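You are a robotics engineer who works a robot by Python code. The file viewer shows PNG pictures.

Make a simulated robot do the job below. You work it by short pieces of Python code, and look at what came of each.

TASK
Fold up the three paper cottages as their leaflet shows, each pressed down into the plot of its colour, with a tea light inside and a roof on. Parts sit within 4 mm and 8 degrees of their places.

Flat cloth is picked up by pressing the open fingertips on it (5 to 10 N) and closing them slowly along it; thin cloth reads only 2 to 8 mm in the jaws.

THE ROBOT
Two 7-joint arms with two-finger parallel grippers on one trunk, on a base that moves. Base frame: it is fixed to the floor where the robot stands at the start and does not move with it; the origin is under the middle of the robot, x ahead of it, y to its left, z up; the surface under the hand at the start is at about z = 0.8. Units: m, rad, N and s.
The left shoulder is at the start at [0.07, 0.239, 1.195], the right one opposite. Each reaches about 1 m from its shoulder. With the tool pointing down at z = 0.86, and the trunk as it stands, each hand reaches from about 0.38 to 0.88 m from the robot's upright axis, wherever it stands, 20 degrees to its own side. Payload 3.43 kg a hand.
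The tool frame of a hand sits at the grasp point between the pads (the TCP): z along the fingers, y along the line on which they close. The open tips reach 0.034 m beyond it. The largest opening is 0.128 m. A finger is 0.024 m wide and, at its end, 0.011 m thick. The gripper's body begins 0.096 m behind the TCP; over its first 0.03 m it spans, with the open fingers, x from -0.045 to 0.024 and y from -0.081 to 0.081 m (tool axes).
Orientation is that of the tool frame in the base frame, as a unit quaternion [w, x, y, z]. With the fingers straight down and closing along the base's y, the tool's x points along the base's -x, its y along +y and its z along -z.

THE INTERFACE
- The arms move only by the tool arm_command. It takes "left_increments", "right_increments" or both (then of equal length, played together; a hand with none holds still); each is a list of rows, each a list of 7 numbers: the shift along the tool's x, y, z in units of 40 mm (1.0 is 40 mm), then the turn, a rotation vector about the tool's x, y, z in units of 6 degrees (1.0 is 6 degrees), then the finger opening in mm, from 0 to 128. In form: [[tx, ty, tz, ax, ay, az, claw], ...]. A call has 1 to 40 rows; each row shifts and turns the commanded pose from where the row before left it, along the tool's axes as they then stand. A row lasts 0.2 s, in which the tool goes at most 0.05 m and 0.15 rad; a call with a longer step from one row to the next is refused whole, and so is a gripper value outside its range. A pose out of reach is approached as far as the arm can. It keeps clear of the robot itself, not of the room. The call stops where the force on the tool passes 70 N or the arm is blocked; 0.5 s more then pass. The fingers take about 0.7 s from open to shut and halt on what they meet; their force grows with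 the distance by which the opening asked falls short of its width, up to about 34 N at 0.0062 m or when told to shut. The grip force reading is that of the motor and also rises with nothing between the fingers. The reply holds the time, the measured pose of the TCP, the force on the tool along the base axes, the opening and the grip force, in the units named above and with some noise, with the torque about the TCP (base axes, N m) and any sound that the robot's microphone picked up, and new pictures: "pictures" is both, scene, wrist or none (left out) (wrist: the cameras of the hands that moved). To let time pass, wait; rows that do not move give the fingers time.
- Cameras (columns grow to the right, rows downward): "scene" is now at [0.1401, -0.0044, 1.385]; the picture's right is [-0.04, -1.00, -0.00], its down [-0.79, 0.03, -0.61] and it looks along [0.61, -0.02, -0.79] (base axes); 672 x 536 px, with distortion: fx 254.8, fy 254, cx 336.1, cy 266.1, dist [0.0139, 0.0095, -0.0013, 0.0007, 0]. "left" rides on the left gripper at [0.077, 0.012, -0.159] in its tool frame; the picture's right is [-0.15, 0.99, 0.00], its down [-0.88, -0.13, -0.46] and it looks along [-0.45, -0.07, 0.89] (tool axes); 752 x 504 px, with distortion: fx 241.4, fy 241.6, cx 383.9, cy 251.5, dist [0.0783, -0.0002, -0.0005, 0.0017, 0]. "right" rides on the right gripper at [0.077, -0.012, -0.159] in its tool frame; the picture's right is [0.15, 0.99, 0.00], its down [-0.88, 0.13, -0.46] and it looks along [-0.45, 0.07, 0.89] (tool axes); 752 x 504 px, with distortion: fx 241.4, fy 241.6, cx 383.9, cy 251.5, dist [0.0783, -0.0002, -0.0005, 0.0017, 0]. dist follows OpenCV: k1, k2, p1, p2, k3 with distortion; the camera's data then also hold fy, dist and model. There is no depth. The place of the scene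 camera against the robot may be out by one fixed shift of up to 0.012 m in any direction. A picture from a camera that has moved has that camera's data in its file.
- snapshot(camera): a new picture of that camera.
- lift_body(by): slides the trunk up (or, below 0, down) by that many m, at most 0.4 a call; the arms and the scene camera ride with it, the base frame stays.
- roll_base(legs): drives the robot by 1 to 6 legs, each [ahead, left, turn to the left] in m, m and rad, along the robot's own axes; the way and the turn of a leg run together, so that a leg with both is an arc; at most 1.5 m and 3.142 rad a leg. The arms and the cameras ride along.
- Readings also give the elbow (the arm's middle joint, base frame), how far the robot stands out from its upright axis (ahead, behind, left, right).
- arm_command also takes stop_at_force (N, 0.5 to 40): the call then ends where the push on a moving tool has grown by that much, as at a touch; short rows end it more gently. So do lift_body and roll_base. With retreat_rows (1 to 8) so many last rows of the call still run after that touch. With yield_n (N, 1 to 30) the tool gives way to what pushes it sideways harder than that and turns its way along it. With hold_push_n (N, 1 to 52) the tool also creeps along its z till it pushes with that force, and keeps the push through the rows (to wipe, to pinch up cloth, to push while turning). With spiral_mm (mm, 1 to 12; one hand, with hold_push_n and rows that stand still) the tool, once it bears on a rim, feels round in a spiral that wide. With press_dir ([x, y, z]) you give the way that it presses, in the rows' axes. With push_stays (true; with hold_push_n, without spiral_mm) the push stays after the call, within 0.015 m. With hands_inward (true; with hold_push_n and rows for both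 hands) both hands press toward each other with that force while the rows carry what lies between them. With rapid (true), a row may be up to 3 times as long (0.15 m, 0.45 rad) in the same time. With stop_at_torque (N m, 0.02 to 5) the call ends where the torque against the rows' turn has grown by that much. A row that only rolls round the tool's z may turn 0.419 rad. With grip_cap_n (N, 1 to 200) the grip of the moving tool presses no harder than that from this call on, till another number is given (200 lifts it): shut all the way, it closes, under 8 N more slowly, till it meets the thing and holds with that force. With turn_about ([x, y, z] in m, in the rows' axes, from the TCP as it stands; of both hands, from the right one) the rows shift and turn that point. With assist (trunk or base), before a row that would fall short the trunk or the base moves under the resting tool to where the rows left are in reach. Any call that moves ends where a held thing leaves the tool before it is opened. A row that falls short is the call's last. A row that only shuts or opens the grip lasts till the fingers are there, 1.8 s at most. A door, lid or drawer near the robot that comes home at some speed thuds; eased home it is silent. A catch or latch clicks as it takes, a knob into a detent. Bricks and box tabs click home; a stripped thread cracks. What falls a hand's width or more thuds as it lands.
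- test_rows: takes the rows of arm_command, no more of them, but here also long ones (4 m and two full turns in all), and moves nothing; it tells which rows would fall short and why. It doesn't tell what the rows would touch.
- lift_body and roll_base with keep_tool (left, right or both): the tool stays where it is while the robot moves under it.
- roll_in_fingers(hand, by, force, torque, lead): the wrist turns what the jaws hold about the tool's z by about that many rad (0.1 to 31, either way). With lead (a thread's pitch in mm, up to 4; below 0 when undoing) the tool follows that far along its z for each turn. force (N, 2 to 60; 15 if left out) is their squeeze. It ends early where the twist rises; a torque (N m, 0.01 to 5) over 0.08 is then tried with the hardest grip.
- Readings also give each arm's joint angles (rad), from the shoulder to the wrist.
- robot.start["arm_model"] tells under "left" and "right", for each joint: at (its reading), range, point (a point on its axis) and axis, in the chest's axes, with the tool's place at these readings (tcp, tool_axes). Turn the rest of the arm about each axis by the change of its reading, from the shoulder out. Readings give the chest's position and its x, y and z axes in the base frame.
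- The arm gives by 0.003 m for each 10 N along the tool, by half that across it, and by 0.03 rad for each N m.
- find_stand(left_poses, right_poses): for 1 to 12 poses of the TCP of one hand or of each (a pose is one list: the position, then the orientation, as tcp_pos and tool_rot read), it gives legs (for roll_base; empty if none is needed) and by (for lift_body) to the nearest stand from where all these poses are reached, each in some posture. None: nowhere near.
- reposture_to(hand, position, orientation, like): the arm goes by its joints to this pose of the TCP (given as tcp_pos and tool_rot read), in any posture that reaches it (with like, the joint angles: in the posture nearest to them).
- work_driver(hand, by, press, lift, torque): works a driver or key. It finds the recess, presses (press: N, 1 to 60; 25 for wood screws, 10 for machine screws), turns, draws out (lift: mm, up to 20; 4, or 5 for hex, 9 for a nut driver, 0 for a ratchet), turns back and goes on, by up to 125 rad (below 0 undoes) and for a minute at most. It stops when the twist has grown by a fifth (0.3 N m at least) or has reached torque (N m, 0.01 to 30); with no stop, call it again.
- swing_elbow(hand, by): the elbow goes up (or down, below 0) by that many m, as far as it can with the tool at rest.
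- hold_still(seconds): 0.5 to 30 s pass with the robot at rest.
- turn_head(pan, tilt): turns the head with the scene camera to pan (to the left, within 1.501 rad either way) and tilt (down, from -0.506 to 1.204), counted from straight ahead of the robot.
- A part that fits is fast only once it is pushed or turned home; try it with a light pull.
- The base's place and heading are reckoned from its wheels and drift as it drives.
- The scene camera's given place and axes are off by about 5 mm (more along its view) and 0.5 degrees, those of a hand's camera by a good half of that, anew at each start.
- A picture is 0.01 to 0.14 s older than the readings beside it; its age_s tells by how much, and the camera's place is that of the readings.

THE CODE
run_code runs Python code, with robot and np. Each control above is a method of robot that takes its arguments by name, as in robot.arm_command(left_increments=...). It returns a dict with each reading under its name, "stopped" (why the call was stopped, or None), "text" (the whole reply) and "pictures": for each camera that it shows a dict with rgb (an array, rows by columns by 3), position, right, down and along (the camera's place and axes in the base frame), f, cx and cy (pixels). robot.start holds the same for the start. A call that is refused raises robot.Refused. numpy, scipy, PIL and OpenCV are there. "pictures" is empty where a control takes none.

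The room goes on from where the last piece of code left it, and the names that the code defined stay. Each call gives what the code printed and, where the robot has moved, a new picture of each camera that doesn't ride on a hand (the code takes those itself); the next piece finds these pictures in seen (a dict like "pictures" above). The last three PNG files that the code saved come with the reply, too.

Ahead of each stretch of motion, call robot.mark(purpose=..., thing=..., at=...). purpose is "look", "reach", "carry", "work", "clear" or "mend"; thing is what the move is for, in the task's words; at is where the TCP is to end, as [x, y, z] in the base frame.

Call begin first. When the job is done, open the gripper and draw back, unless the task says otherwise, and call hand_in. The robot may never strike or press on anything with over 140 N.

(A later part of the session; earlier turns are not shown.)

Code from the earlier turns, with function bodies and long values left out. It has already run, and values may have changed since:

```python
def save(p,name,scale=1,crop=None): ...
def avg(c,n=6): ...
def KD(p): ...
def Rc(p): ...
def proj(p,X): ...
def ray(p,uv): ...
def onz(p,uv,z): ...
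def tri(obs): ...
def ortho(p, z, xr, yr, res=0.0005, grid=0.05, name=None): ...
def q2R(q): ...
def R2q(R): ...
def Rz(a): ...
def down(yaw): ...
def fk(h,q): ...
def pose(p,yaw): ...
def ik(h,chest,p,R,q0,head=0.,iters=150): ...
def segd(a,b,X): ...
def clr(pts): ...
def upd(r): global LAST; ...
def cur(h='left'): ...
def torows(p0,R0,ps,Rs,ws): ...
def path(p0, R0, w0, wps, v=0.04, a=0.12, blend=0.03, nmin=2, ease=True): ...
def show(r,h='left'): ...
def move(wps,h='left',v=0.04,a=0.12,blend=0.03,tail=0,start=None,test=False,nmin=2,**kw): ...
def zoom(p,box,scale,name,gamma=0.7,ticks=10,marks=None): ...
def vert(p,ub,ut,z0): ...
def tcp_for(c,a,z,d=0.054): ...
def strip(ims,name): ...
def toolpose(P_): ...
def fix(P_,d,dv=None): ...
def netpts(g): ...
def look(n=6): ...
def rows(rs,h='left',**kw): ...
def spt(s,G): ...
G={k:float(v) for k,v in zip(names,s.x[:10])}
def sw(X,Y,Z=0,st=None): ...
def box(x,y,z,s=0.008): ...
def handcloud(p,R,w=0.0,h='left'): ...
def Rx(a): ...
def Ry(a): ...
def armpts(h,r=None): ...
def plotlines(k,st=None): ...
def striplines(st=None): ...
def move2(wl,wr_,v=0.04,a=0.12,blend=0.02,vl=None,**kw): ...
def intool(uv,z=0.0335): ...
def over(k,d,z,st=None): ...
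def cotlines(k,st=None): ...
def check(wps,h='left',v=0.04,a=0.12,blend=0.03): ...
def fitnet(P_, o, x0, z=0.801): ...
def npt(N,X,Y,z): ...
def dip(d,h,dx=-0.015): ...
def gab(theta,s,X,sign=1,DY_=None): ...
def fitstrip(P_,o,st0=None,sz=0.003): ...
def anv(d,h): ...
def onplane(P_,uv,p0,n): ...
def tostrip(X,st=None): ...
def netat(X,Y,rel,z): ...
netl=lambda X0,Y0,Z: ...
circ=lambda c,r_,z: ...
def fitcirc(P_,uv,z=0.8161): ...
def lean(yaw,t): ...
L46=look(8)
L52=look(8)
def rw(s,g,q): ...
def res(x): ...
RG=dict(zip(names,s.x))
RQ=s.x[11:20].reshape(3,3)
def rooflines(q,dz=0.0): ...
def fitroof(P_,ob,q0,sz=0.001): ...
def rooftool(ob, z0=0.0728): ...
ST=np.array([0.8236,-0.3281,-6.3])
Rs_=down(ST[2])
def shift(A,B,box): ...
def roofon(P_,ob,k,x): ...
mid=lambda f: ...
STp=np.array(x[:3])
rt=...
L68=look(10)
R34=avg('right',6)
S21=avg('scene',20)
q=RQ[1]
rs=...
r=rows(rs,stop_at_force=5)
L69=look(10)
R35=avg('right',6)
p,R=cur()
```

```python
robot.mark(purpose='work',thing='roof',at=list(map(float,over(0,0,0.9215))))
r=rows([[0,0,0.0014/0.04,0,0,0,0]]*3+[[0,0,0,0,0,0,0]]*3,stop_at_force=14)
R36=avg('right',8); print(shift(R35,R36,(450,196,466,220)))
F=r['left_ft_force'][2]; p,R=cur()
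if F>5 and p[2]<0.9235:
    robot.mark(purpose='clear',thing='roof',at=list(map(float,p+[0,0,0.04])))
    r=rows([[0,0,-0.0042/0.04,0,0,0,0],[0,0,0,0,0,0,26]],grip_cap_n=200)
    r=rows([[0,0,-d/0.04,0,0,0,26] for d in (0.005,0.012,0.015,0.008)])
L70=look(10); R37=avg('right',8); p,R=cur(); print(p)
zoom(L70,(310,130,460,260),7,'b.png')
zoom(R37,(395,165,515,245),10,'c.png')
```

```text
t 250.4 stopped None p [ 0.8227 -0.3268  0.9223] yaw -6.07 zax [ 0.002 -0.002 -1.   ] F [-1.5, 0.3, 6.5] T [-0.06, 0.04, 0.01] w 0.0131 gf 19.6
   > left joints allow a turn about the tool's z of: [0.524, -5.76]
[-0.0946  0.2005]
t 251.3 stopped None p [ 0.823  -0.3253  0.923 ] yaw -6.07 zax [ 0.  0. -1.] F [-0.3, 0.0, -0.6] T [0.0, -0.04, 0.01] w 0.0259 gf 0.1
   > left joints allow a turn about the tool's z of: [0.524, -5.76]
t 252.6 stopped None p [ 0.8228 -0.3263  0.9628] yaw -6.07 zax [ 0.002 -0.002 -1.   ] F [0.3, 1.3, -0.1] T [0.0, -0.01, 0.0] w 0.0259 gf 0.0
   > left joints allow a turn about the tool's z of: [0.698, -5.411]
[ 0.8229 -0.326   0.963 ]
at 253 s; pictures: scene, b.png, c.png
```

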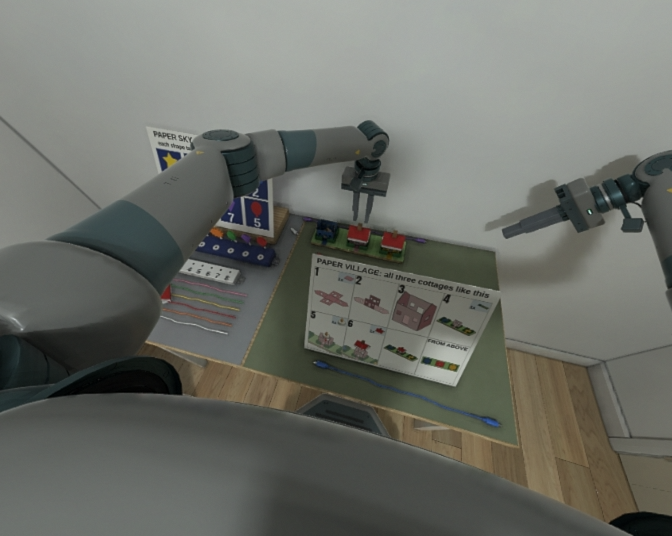

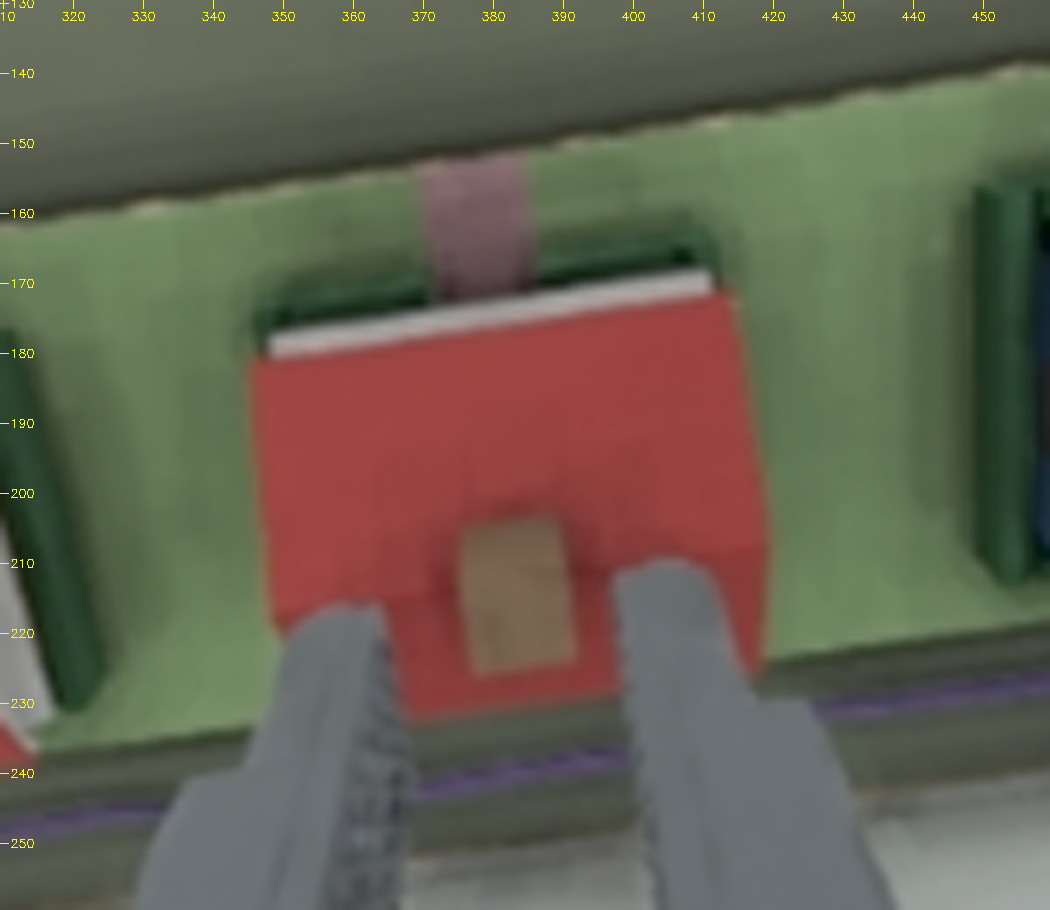

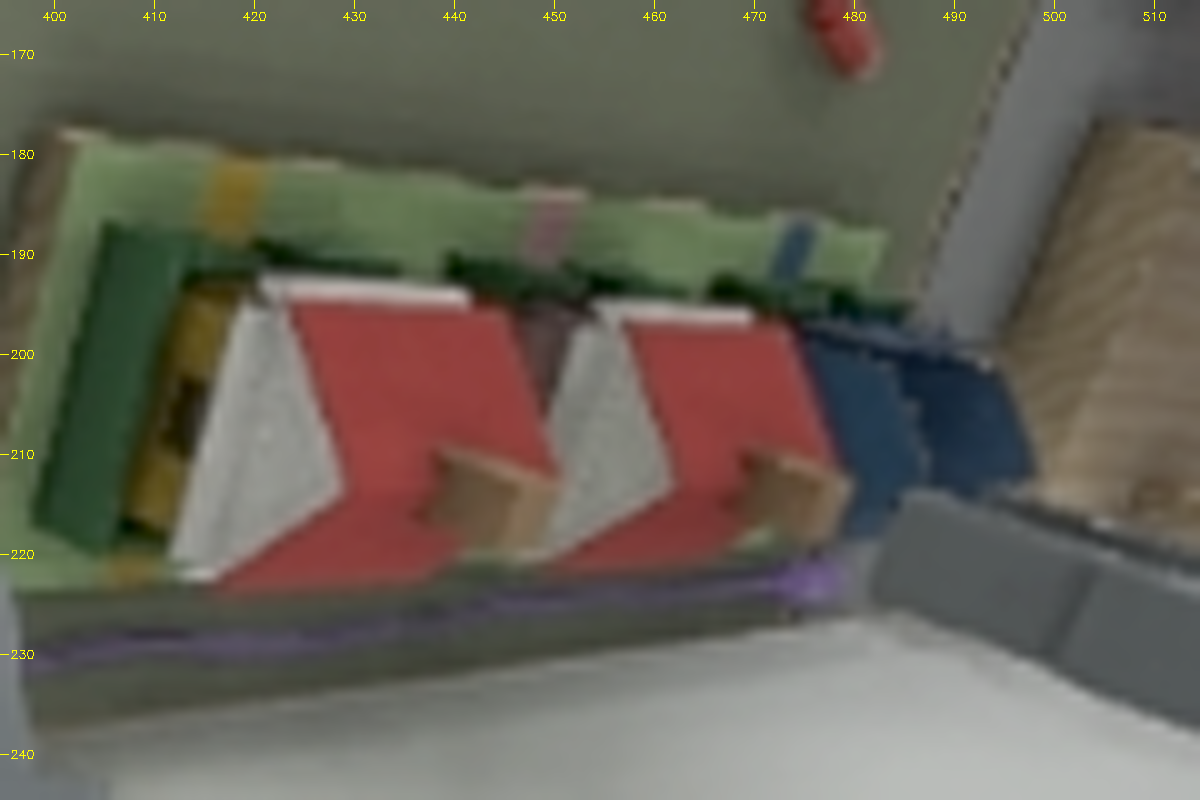

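```python
o={'-SX,-g,0':(369,154),'-SX,g,0':(384.3,151.7),'-ox,-oy,H':(345.7,174.3),'-ox,oy,H':(411.7,164.3),'-ox,P-oy,0':(448.5,156.5),'ox,P-oy,H':(453.3,213.5),'ox,-P+oy,0':(324.7,226)}
x=fitstrip(L70,o,sz=0.001)
roofon(L70,{'-a,-b,he':(345,181),'-a,b,he':(414,171.3),'0,b,hr':(419.5,207.5),'0,-b,hr':(348,217.7),'cx,cy,hc':(391.7,224),'cx,-cy,hc':(377.3,226.2),'-sa,-sb,h0':(348,177.5),'-sa,sb,h0':(410.7,168)},0,x)
q=RQ[2]+[0,0,180]; c2=np.array([q[0],q[1],0]); yw=q[2]; mid=lambda f:down(ST[2]+f*(yw-ST[2]))
wps=[(np.array([0.775,-0.25,0.975]),mid(0.1),28),(np.array([0.67,-0.08,0.975]),mid(0.38),28),(np.array([0.545,0.20,0.955]),mid(0.88),30),(c2+[0.003,-0.008,0.925],mid(1),30),(c2+[0,0,0.90],mid(1),30)]
check(wps+[(c2+[0,0,0.873],mid(1),30)],v=0.036,a=0.125,blend=0.02)
```

```text
strip [ 0.8236 -0.3265 -6.3469  0.0007] cost 3.1 15
roof off plot centre [0.0003 0.0011 0.0381] turn 0.16 cost 1.1
min clearance: leaflet, poster, wall, other hand, arm axis-leaflet, arm axis-poster [0.091 0.14  0.045 0.308 0.216 0.258] ik err 0.0 q [ 0.92  1.53 -1.64  1.64 -1.66  0.86 -0.79]
23 every row is in reach
at 253 s; pictures: scene
```

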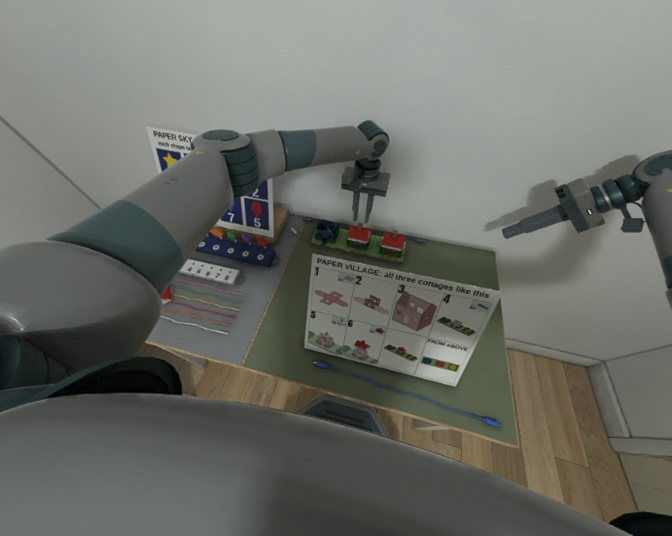

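```python
robot.mark(purpose='reach',thing='roof',at=list(map(float,c2+[0,0,0.873])))
r=move(wps,v=0.036,a=0.125,blend=0.02,tail=1)
L71=look(8); print(cur()[0])
zoom(L71,(310,140,460,270),7,'b.png',marks=rooflines(q))
zoom(L71,(310,140,460,270),7,'a.png')
```

```text
t 258.6 stopped None p [0.5137 0.2781 0.8996] yaw 121.33 zax [ 0. -0. -1.] F [0.6, -0.3, -0.5] T [0.05, -0.03, 0.0] w 0.0295 gf 0.1
   > left joints allow a turn about the tool's z of: [2.094, -3.665]
[0.5149 0.2785 0.898 ]
at 259 s; pictures: scene, b.png, a.png
```

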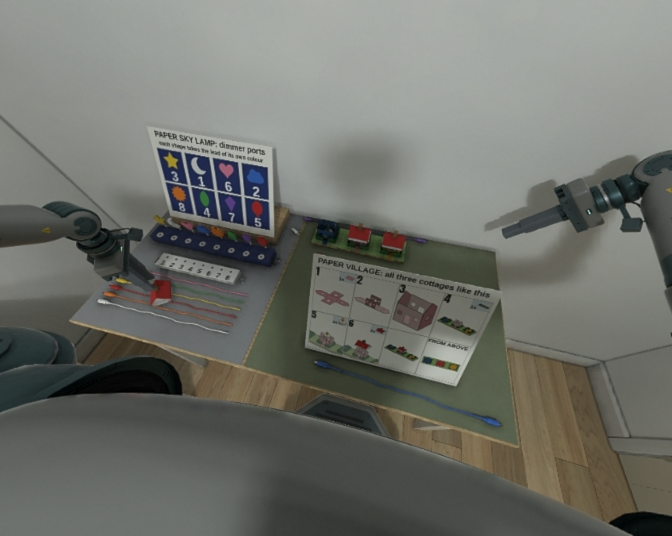

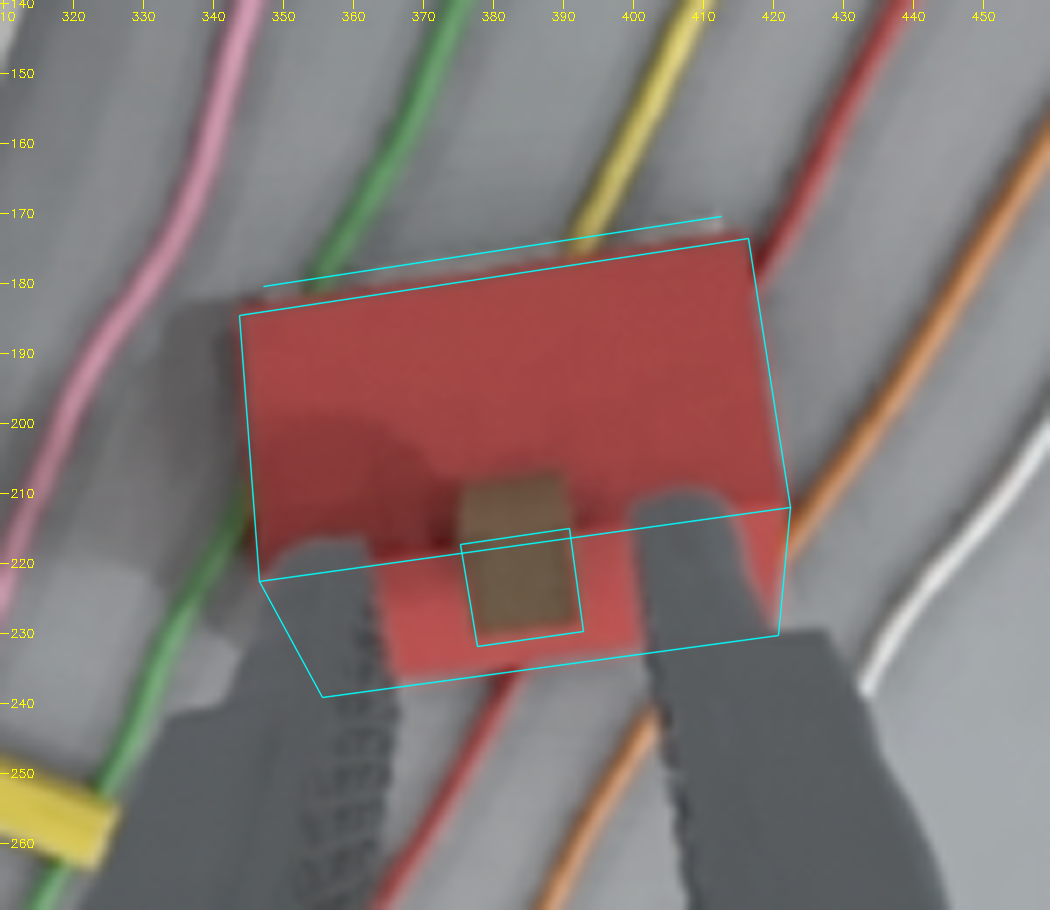

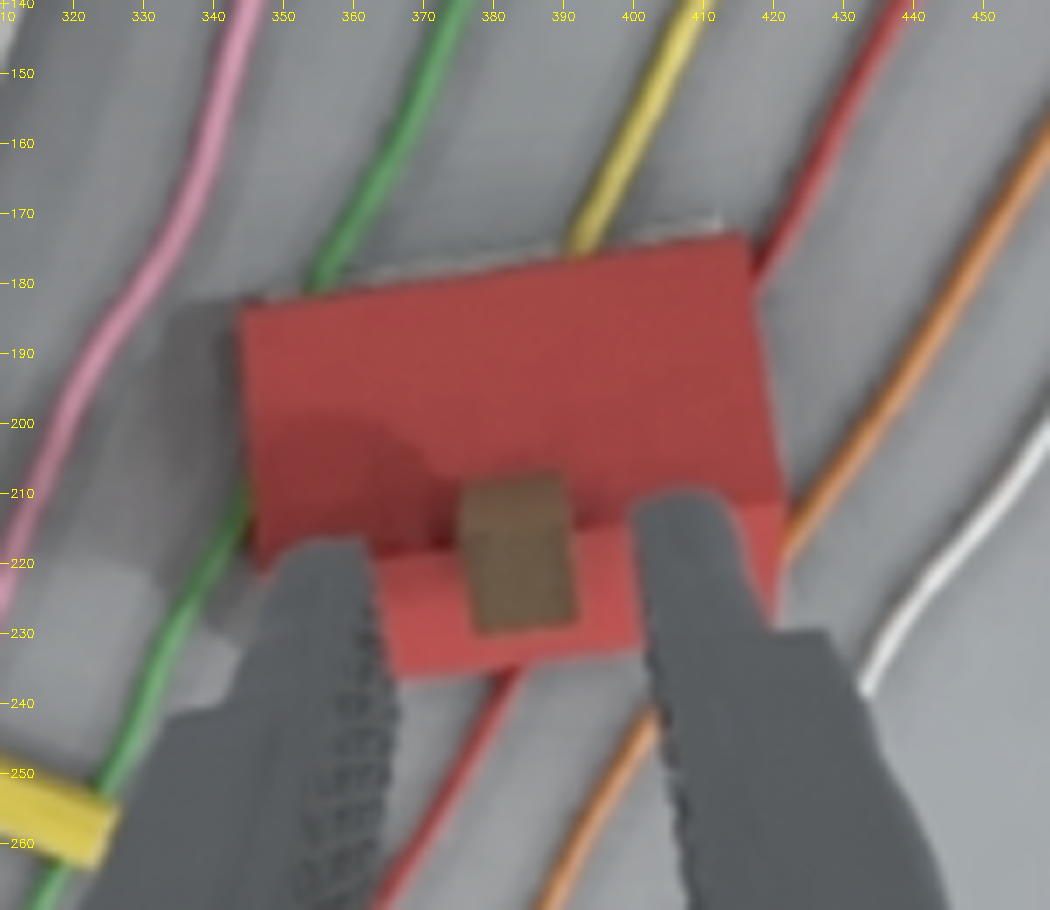

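```python
q=fitroof(L71,{'-a,-b,he':(343.7,183.5),'-a,b,he':(416.2,172.7),'0,b,hr':(422,211),'0,-b,hr':(346.5,221.7),'cx,cy,hc':(392.3,228.3),'cx,-cy,hc':(377.3,230.5),'-sa,sb,h0':(412.3,170)},q)
Rr=down(q[2]); c2=np.array([q[0],q[1],0])
r=move([(c2+[0,0,0.8725],Rr,24)],v=0.008,tail=1)
r=rows([[0,0,0,0,0,0,0]],grip_cap_n=20)
L72=look(8); p,R=cur(); print(p)
zoom(L72,(310,150,460,280),7,'a.png')
yw=q[2]; mid=lambda f:down(ST[2]+f*(yw-ST[2]))
wps=[(p+[0,0,0.055],Rr,0),(np.array([0.55,0.18,0.975]),mid(0.78),0),(np.array([0.67,-0.09,0.99]),mid(0.28),0),(over(1,0.04,0.985),mid(0.02),0),(over(1,0,0.975),Rs_,0),(over(1,0,0.9665),Rs_,0)]
check(wps,v=0.034,a=0.115,blend=0.015)
```

```text
roof [  0.5137   0.2782 121.3132  -0.0009] 1.2
t 260.5 stopped None p [0.5119 0.277  0.8735] yaw 121.08 zax [ 0.002 -0.004 -1.   ] F [-0.6, -0.2, -0.4] T [0.0, 0.0, 0.01] w 0.0242 gf 0.0
   > left joints allow a turn about the tool's z of: [2.094, -3.665]
t 262.1 stopped None p [0.5121 0.2768 0.8735] yaw 121.08 zax [ 0.002 -0.001 -1.   ] F [-0.6, 1.1, 1.6] T [-0.03, 0.06, -0.04] w 0.0129 gf 19.7
   > left joints allow a turn about the tool's z of: [2.094, -3.665]
[0.5138 0.2772 0.8739]
min clearance: leaflet, poster, wall, other hand, arm axis-leaflet, arm axis-poster [0.107 0.097 0.037 0.42  0.236 0.214] ik err 0.0 q [ 1.27  0.44 -1.45  1.13 -1.81  1.45 -2.47]
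25 every row is in reach
at 262 s; pictures: scene, a.png
```

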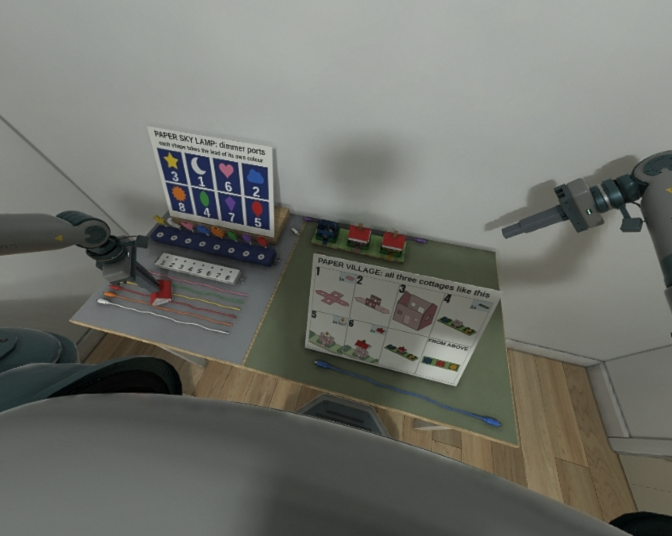

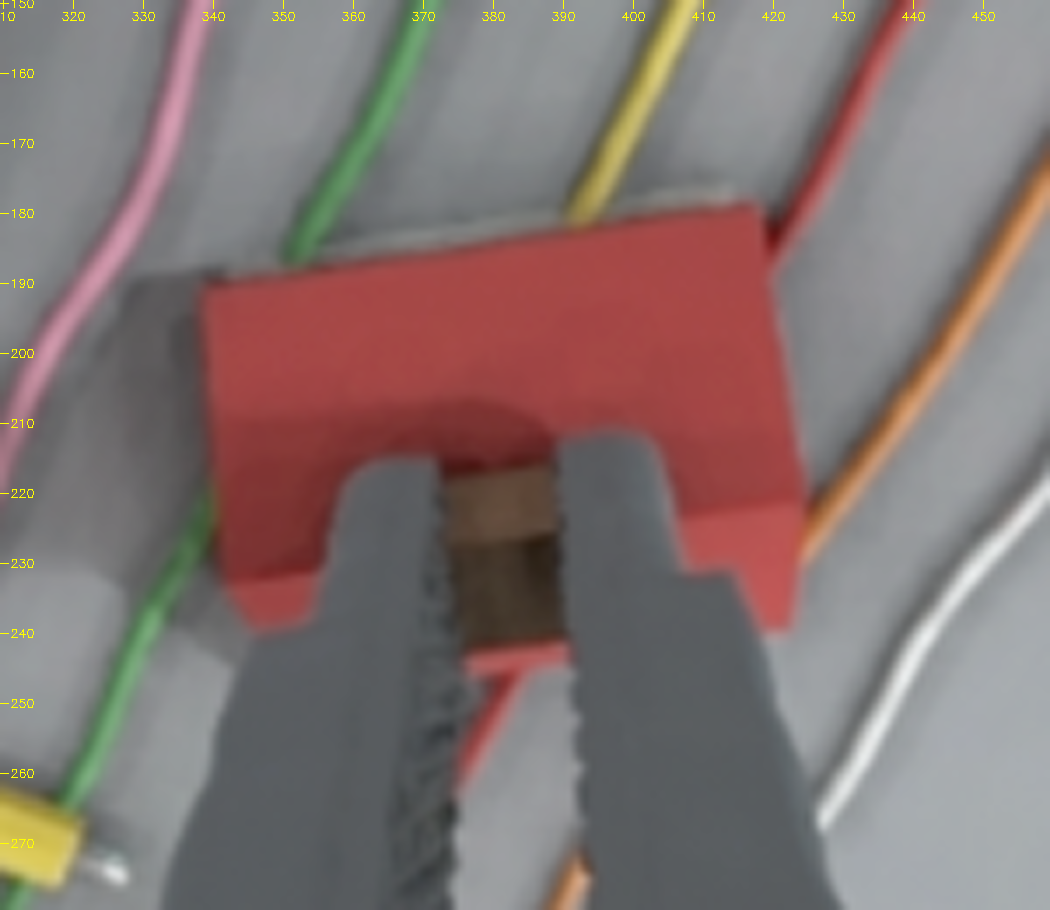

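```python
wps[-1]=(over(1,0,0.968),Rs_,0); wps[-2]=(over(1,0,0.977),Rs_,0)
robot.mark(purpose='carry',thing='roof',at=list(map(float,over(1,0,0.924))))
r=move(wps,v=0.034,a=0.115,blend=0.015,tail=2)
L73=look(12); R38=avg('right',6); p,R=cur(); print(p,tostrip(p))
zoom(L73,(140,125,450,215),5,'a.png')
zoom(L73,(310,130,460,280),7,'b.png')
zoom(R38,(420,165,540,245),10,'c.png')
```

```text
t 268.5 stopped None p [ 0.8357 -0.2079  0.9678] yaw -6.19 zax [-0.004  0.    -1.   ] F [0.7, -0.2, -0.7] T [0.01, 0.01, -0.03] w 0.0129 gf 19.8
   > left joints allow a turn about the tool's z of: [0.524, -5.585]
[ 0.8373 -0.2061  0.9676] [0.0002 0.1228 0.1554]
at 268 s; pictures: scene, a.png, b.png, c.png
```

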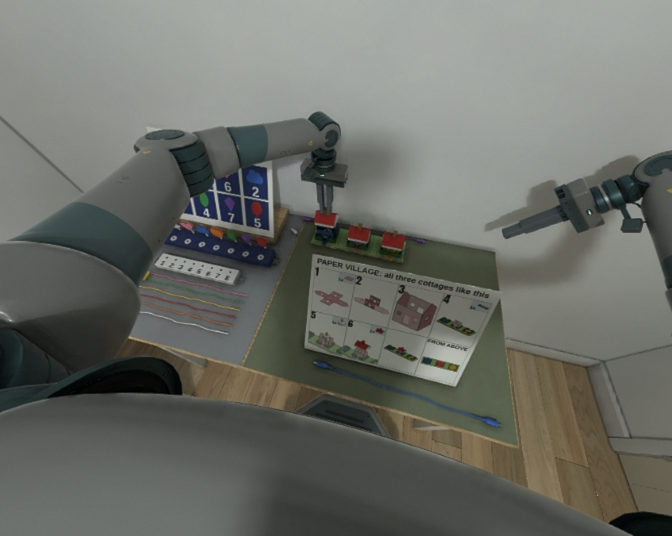

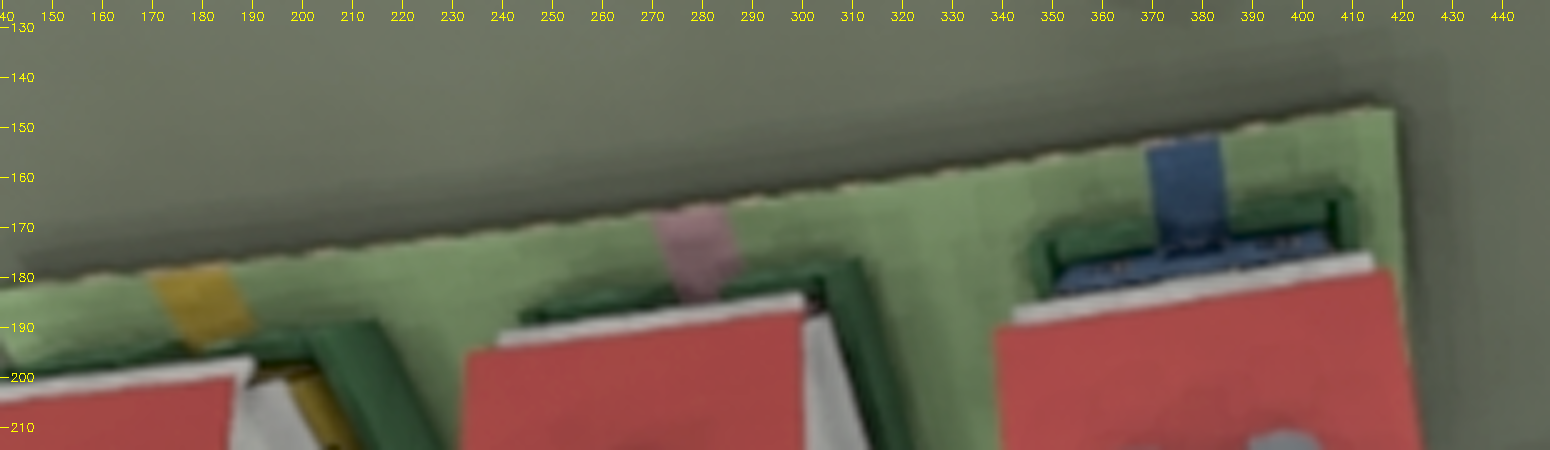

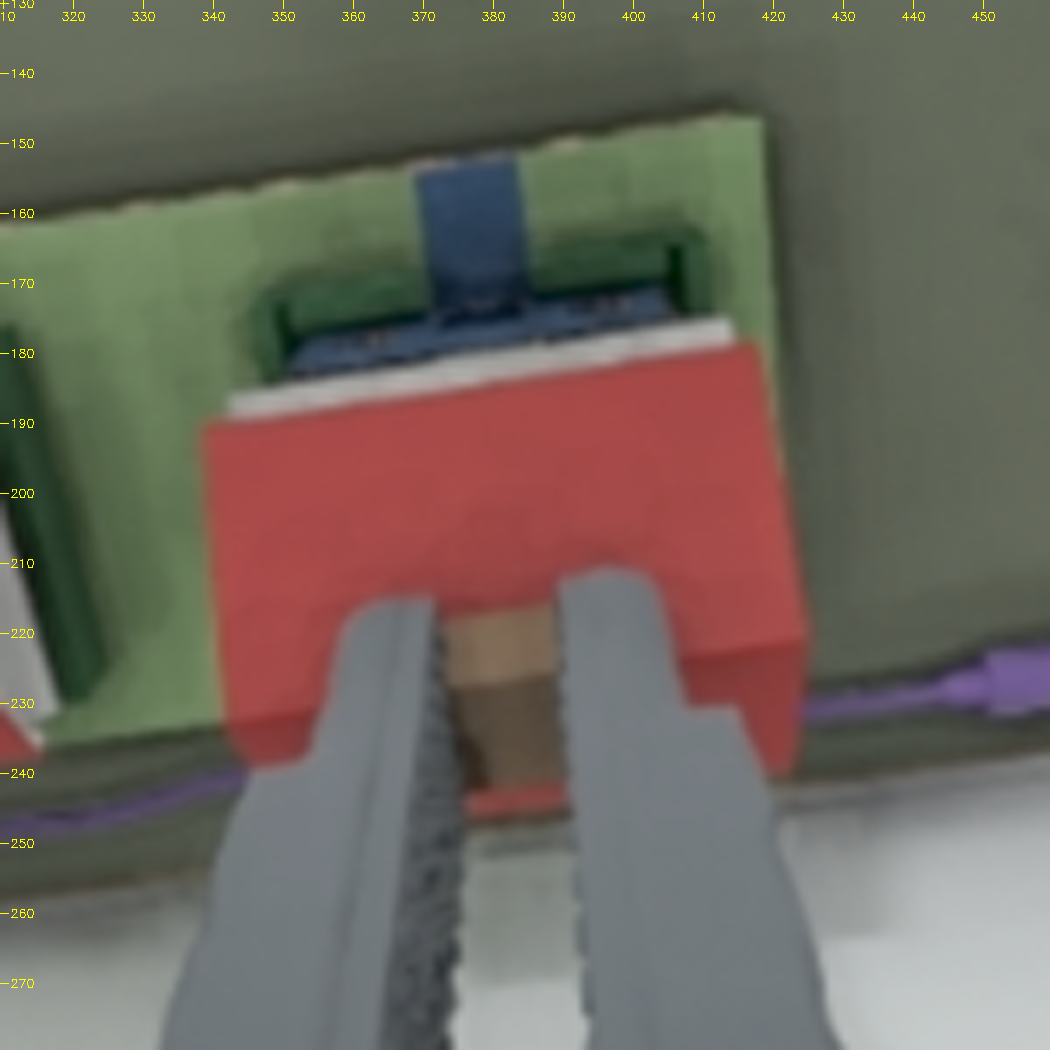

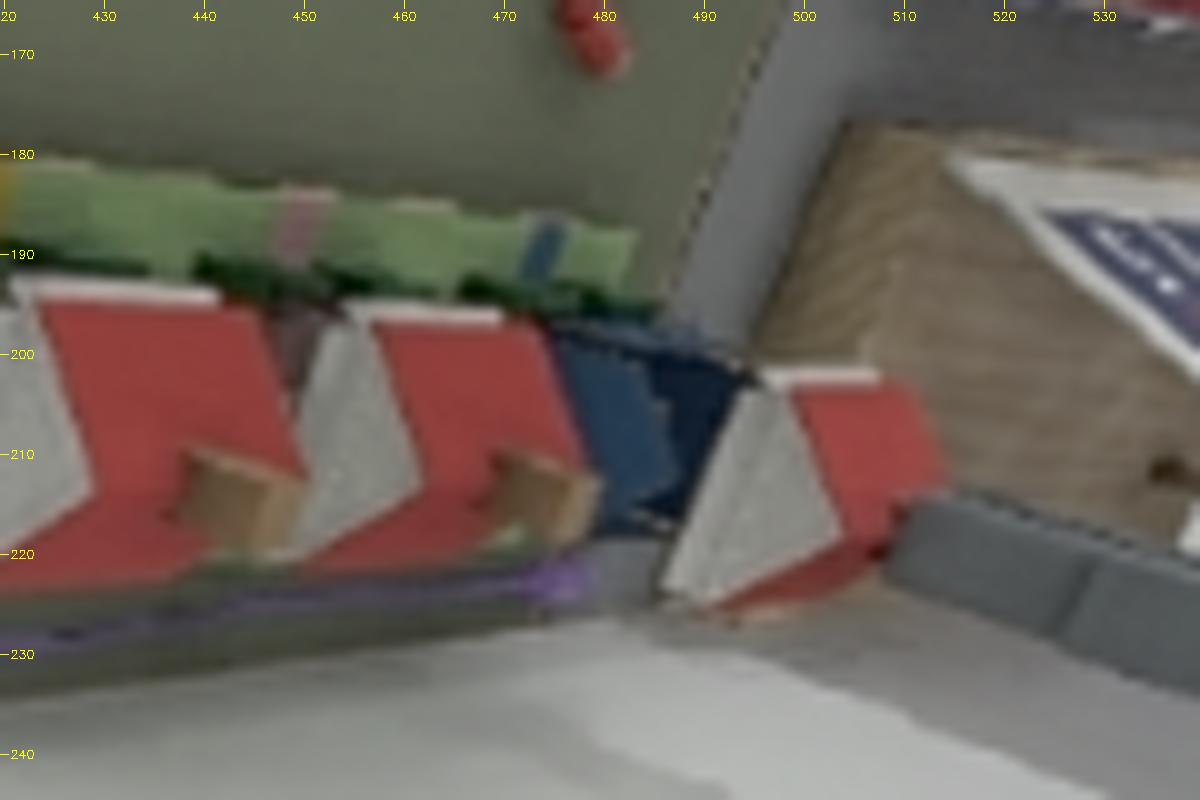

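```python
o={'-SX,SY,0':(418.5,146.5),'-SX,P-g,0':(368.7,154),'-SX,P+g,0':(383.5,151.7),'-ox,P-oy,H':(345.5,173.7),'-ox,P+oy,H':(410.3,164),'-SX,-g,0':(270,167.5),'-SX,g,0':(284.5,165.5),'-ox,oy,0':(311.5,176.3),'ox,oy,0':(325,224.7),'-SX,-P-g,0':(169.7,179.5),'-SX,-P+g,0':(184.5,177.7)}
x=fitstrip(L73,o,sz=0.001); STb=np.array(x[:3])
rt=rooftool({'-a,-b,he':(338.3,190),'-a,b,he':(417.7,178.3),'0,b,hr':(424.7,221),'0,-b,hr':(341.3,232.7),'-sa,-sb,h0':(342,186.3),'-sa,sb,h0':(413.5,175),'cx,cy,hc':(391.3,241.3),'cx,-cy,hc':(375.5,243.3)},0.0736)
p,R=cur(); off=tostrip(p+R@rt[:3],STb)-[0,G['P'],x[3]]; print('roof base',off, R[:,2],np.degrees(np.arctan2(-R[0,1],R[1,1])))
```

```text
strip [ 0.824  -0.3266 -6.3921  0.0002] cost 3.1 23
roof in tool [-0.001  -0.0003  0.0741 -0.15   -0.1268 -0.0373] 2.1
roof base [0.0006 0.0012 0.0811] [-0.0022  0.0014 -1.    ] -6.018672646266229
at 268 s; pictures: none, as the robot has not moved
```

```python
rs=[[0.0004/0.04,-0.0004/0.04,0.0012/0.04,0,0,0,0]]*2+[[0,0,0.002/0.04,0,0,0,0]]*9+[[0,0,0.0025/0.04,0,0,0,0]]*7+[[0,0,0.0015/0.04,0,0,0,0]]*5+[[0,0,0,0,0,0,0]]*3
r=rows(rs,stop_at_force=5)
L74=look(10); R39=avg('right',6); p,R=cur(); print(p,tostrip(p+R@rt[:3],STb)-[0,G['P'],0])
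zoom(L74,(260,130,480,280),6,'b.png')
zoom(R39,(420,165,540,245),10,'c.png')
```

```text
t 271.2 stopped stopped in row 11 (left hand): the force on the tool changed by as much as was asked; the commanded pose now lies on the row's line, as far along as the tool got p [ 0.8347 -0.2081  0.9534] yaw -6.19 zax [-0.004  0.002 -1.   ] F [-0.8, -0.7, 0.4] T [0.0, -0.01, -0.03] w 0.0129 gf 19.7
   > left joints allow a turn about the tool's z of: [0.524, -5.585]
   > stopped in row 11 (left hand): the force on the tool changed by as much as was asked; the commanded pose now lies on the row's line, as far along as the tool got
[ 0.8362 -0.2075  0.9523] [-0.0005 -0.0003  0.0661]
at 271 s; pictures: scene, b.png, c.png
```

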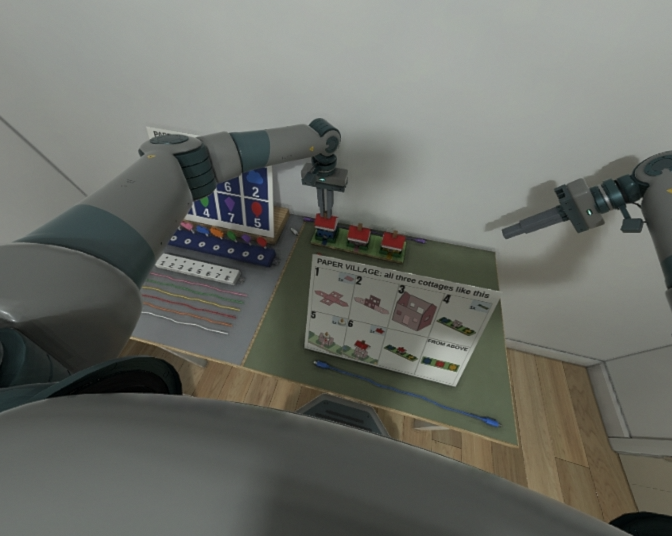

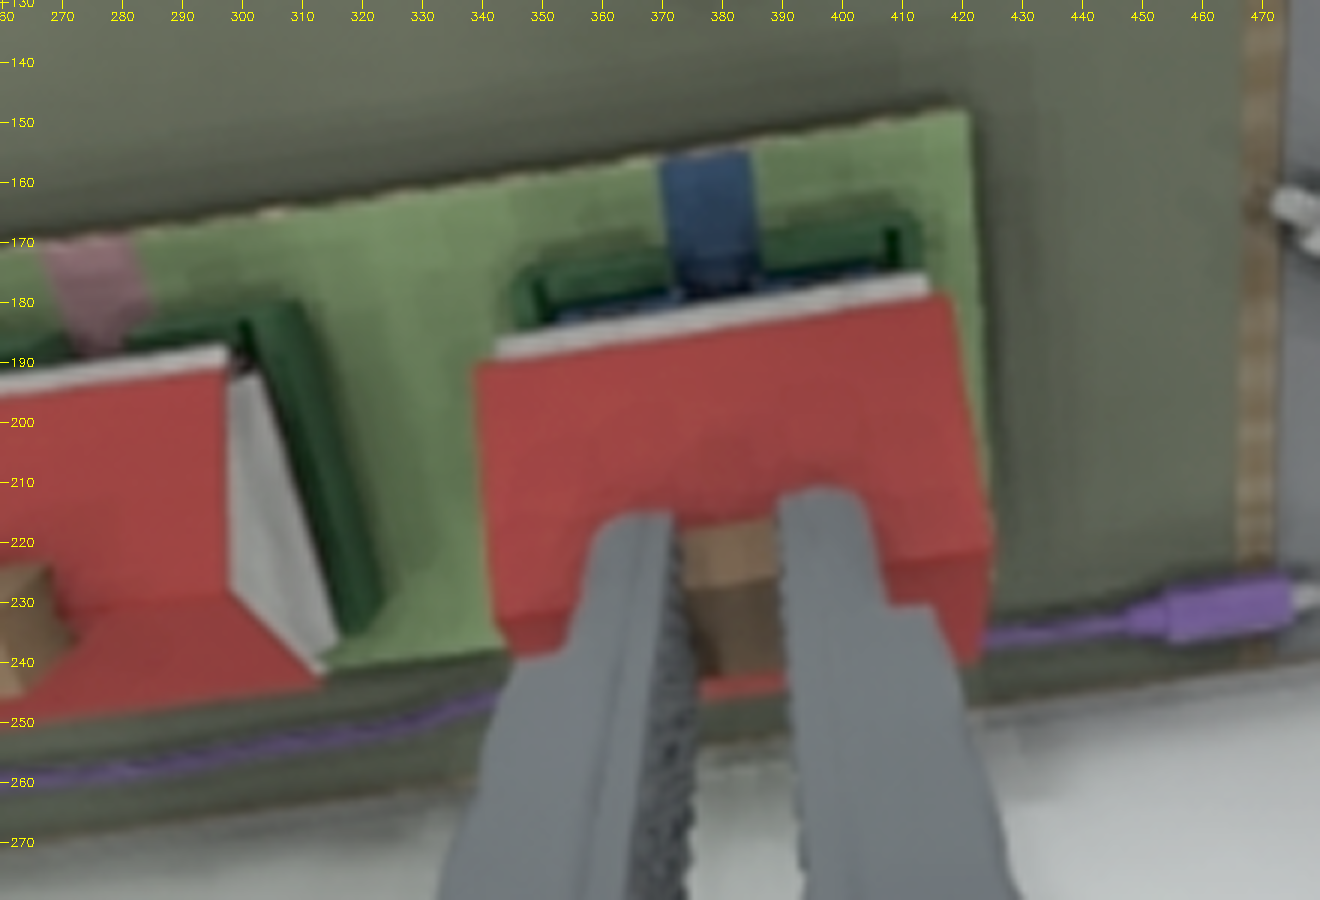

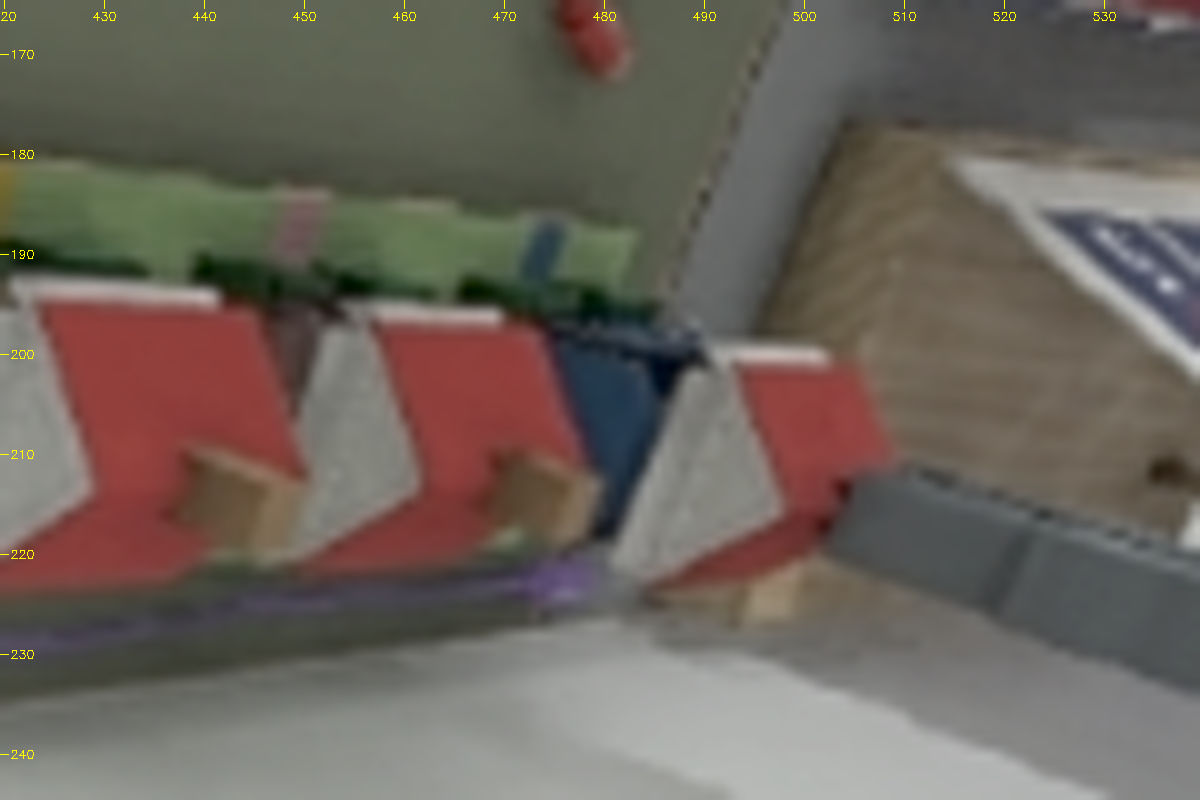

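```python
S22=avg('scene',20)
zoom(S22,(302,203,352,253),20,'a.png',gamma=0.6)
o={'-SX,SY,0':(421,148.3),'-SX,P-g,0':(369.5,156.3),'-SX,P+g,0':(384.8,154),'-ox,P-oy,H':(345.3,176.7),'-ox,P+oy,H':(412.7,166.7),'-SX,-g,0':(266.3,171),'-SX,g,0':(281.3,169),'-ox,oy,0':(309.5,180),'ox,oy,0':(323.5,230.3)}
x=fitstrip(L74,o,sz=0.001); p,R=cur(); print(tostrip(p+R@rt[:3],x[:3])-[0,G['P'],x[3]])
```

```text
strip [ 0.8242 -0.3268 -6.2185  0.0002] cost 4.9 19
[-0.0004 -0.0001  0.0658]
at 271 s; pictures: a.png
```

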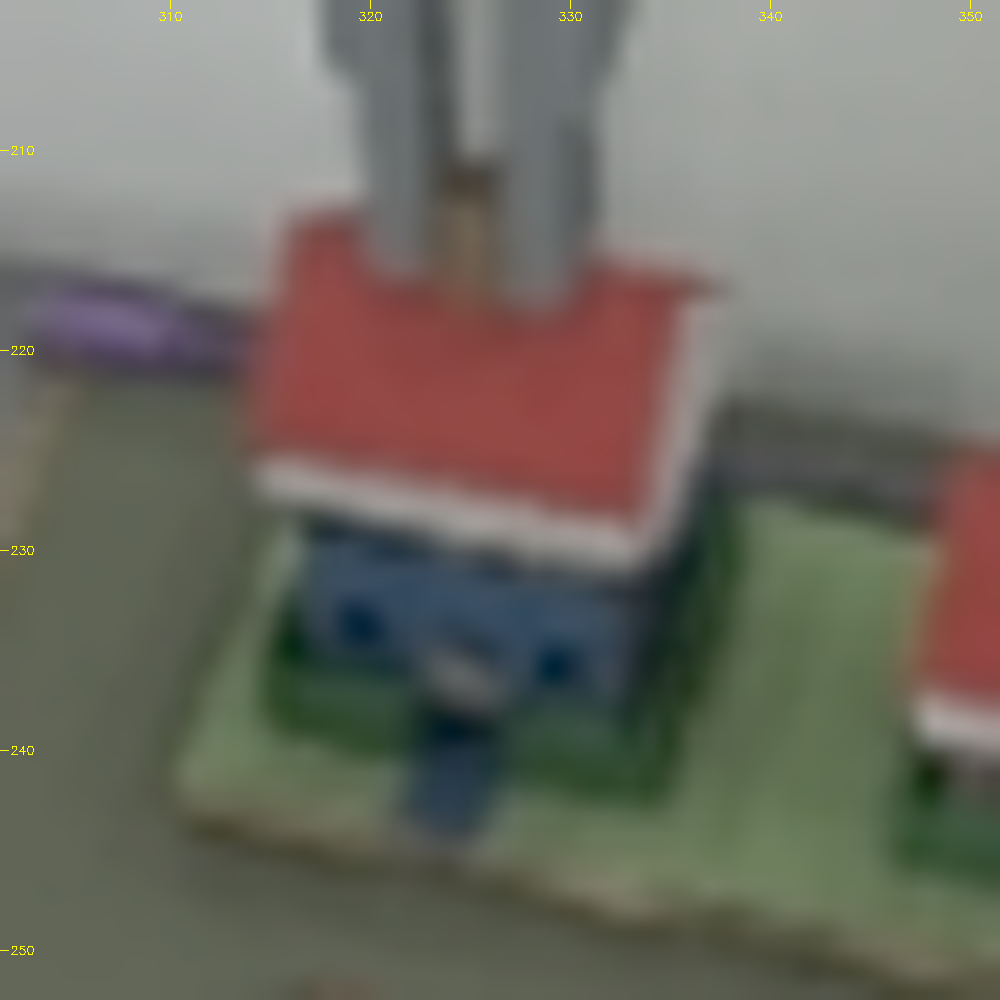

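```python
rs=[[0,0.0007/0.04,0,0,0,0,0]]+[[0,0,0.0012/0.04,0,0,0,0]]*4+[[0,0,0.002/0.04,0,0,0,0]]*10+[[0,0,0.0015/0.04,0,0,0,0]]*4+[[0,0,0,0,0,0,0]]*3
r=rows(rs,stop_at_force=5)
L75=look(10); R40=avg('right',6); p,R=cur(); print(p,tostrip(p+R@rt[:3],x[:3])-[0,G['P'],0])
zoom(L75,(260,130,480,280),6,'b.png')
zoom(R40,(420,165,540,245),10,'c.png')
```

```text
t 273.7 stopped stopped in row 9 (left hand): the force on the tool changed by as much as was asked; the commanded pose now lies on the row's line, as far along as the tool got p [ 0.8358 -0.2069  0.9467] yaw -6.19 zax [-0.004  0.002 -1.   ] F [-0.5, 0.0, 0.4] T [-0.01, -0.02, 0.0] w 0.0129 gf 19.7
   > left joints allow a turn about the tool's z of: [0.524, -5.585]
   > stopped in row 9 (left hand): the force on the tool changed by as much as was asked; the commanded pose now lies on the row's line, as far along as the tool got
[ 0.8368 -0.2088  0.9483] [ 0.0005 -0.0014  0.062 ]
at 274 s; pictures: scene, b.png, c.png
```

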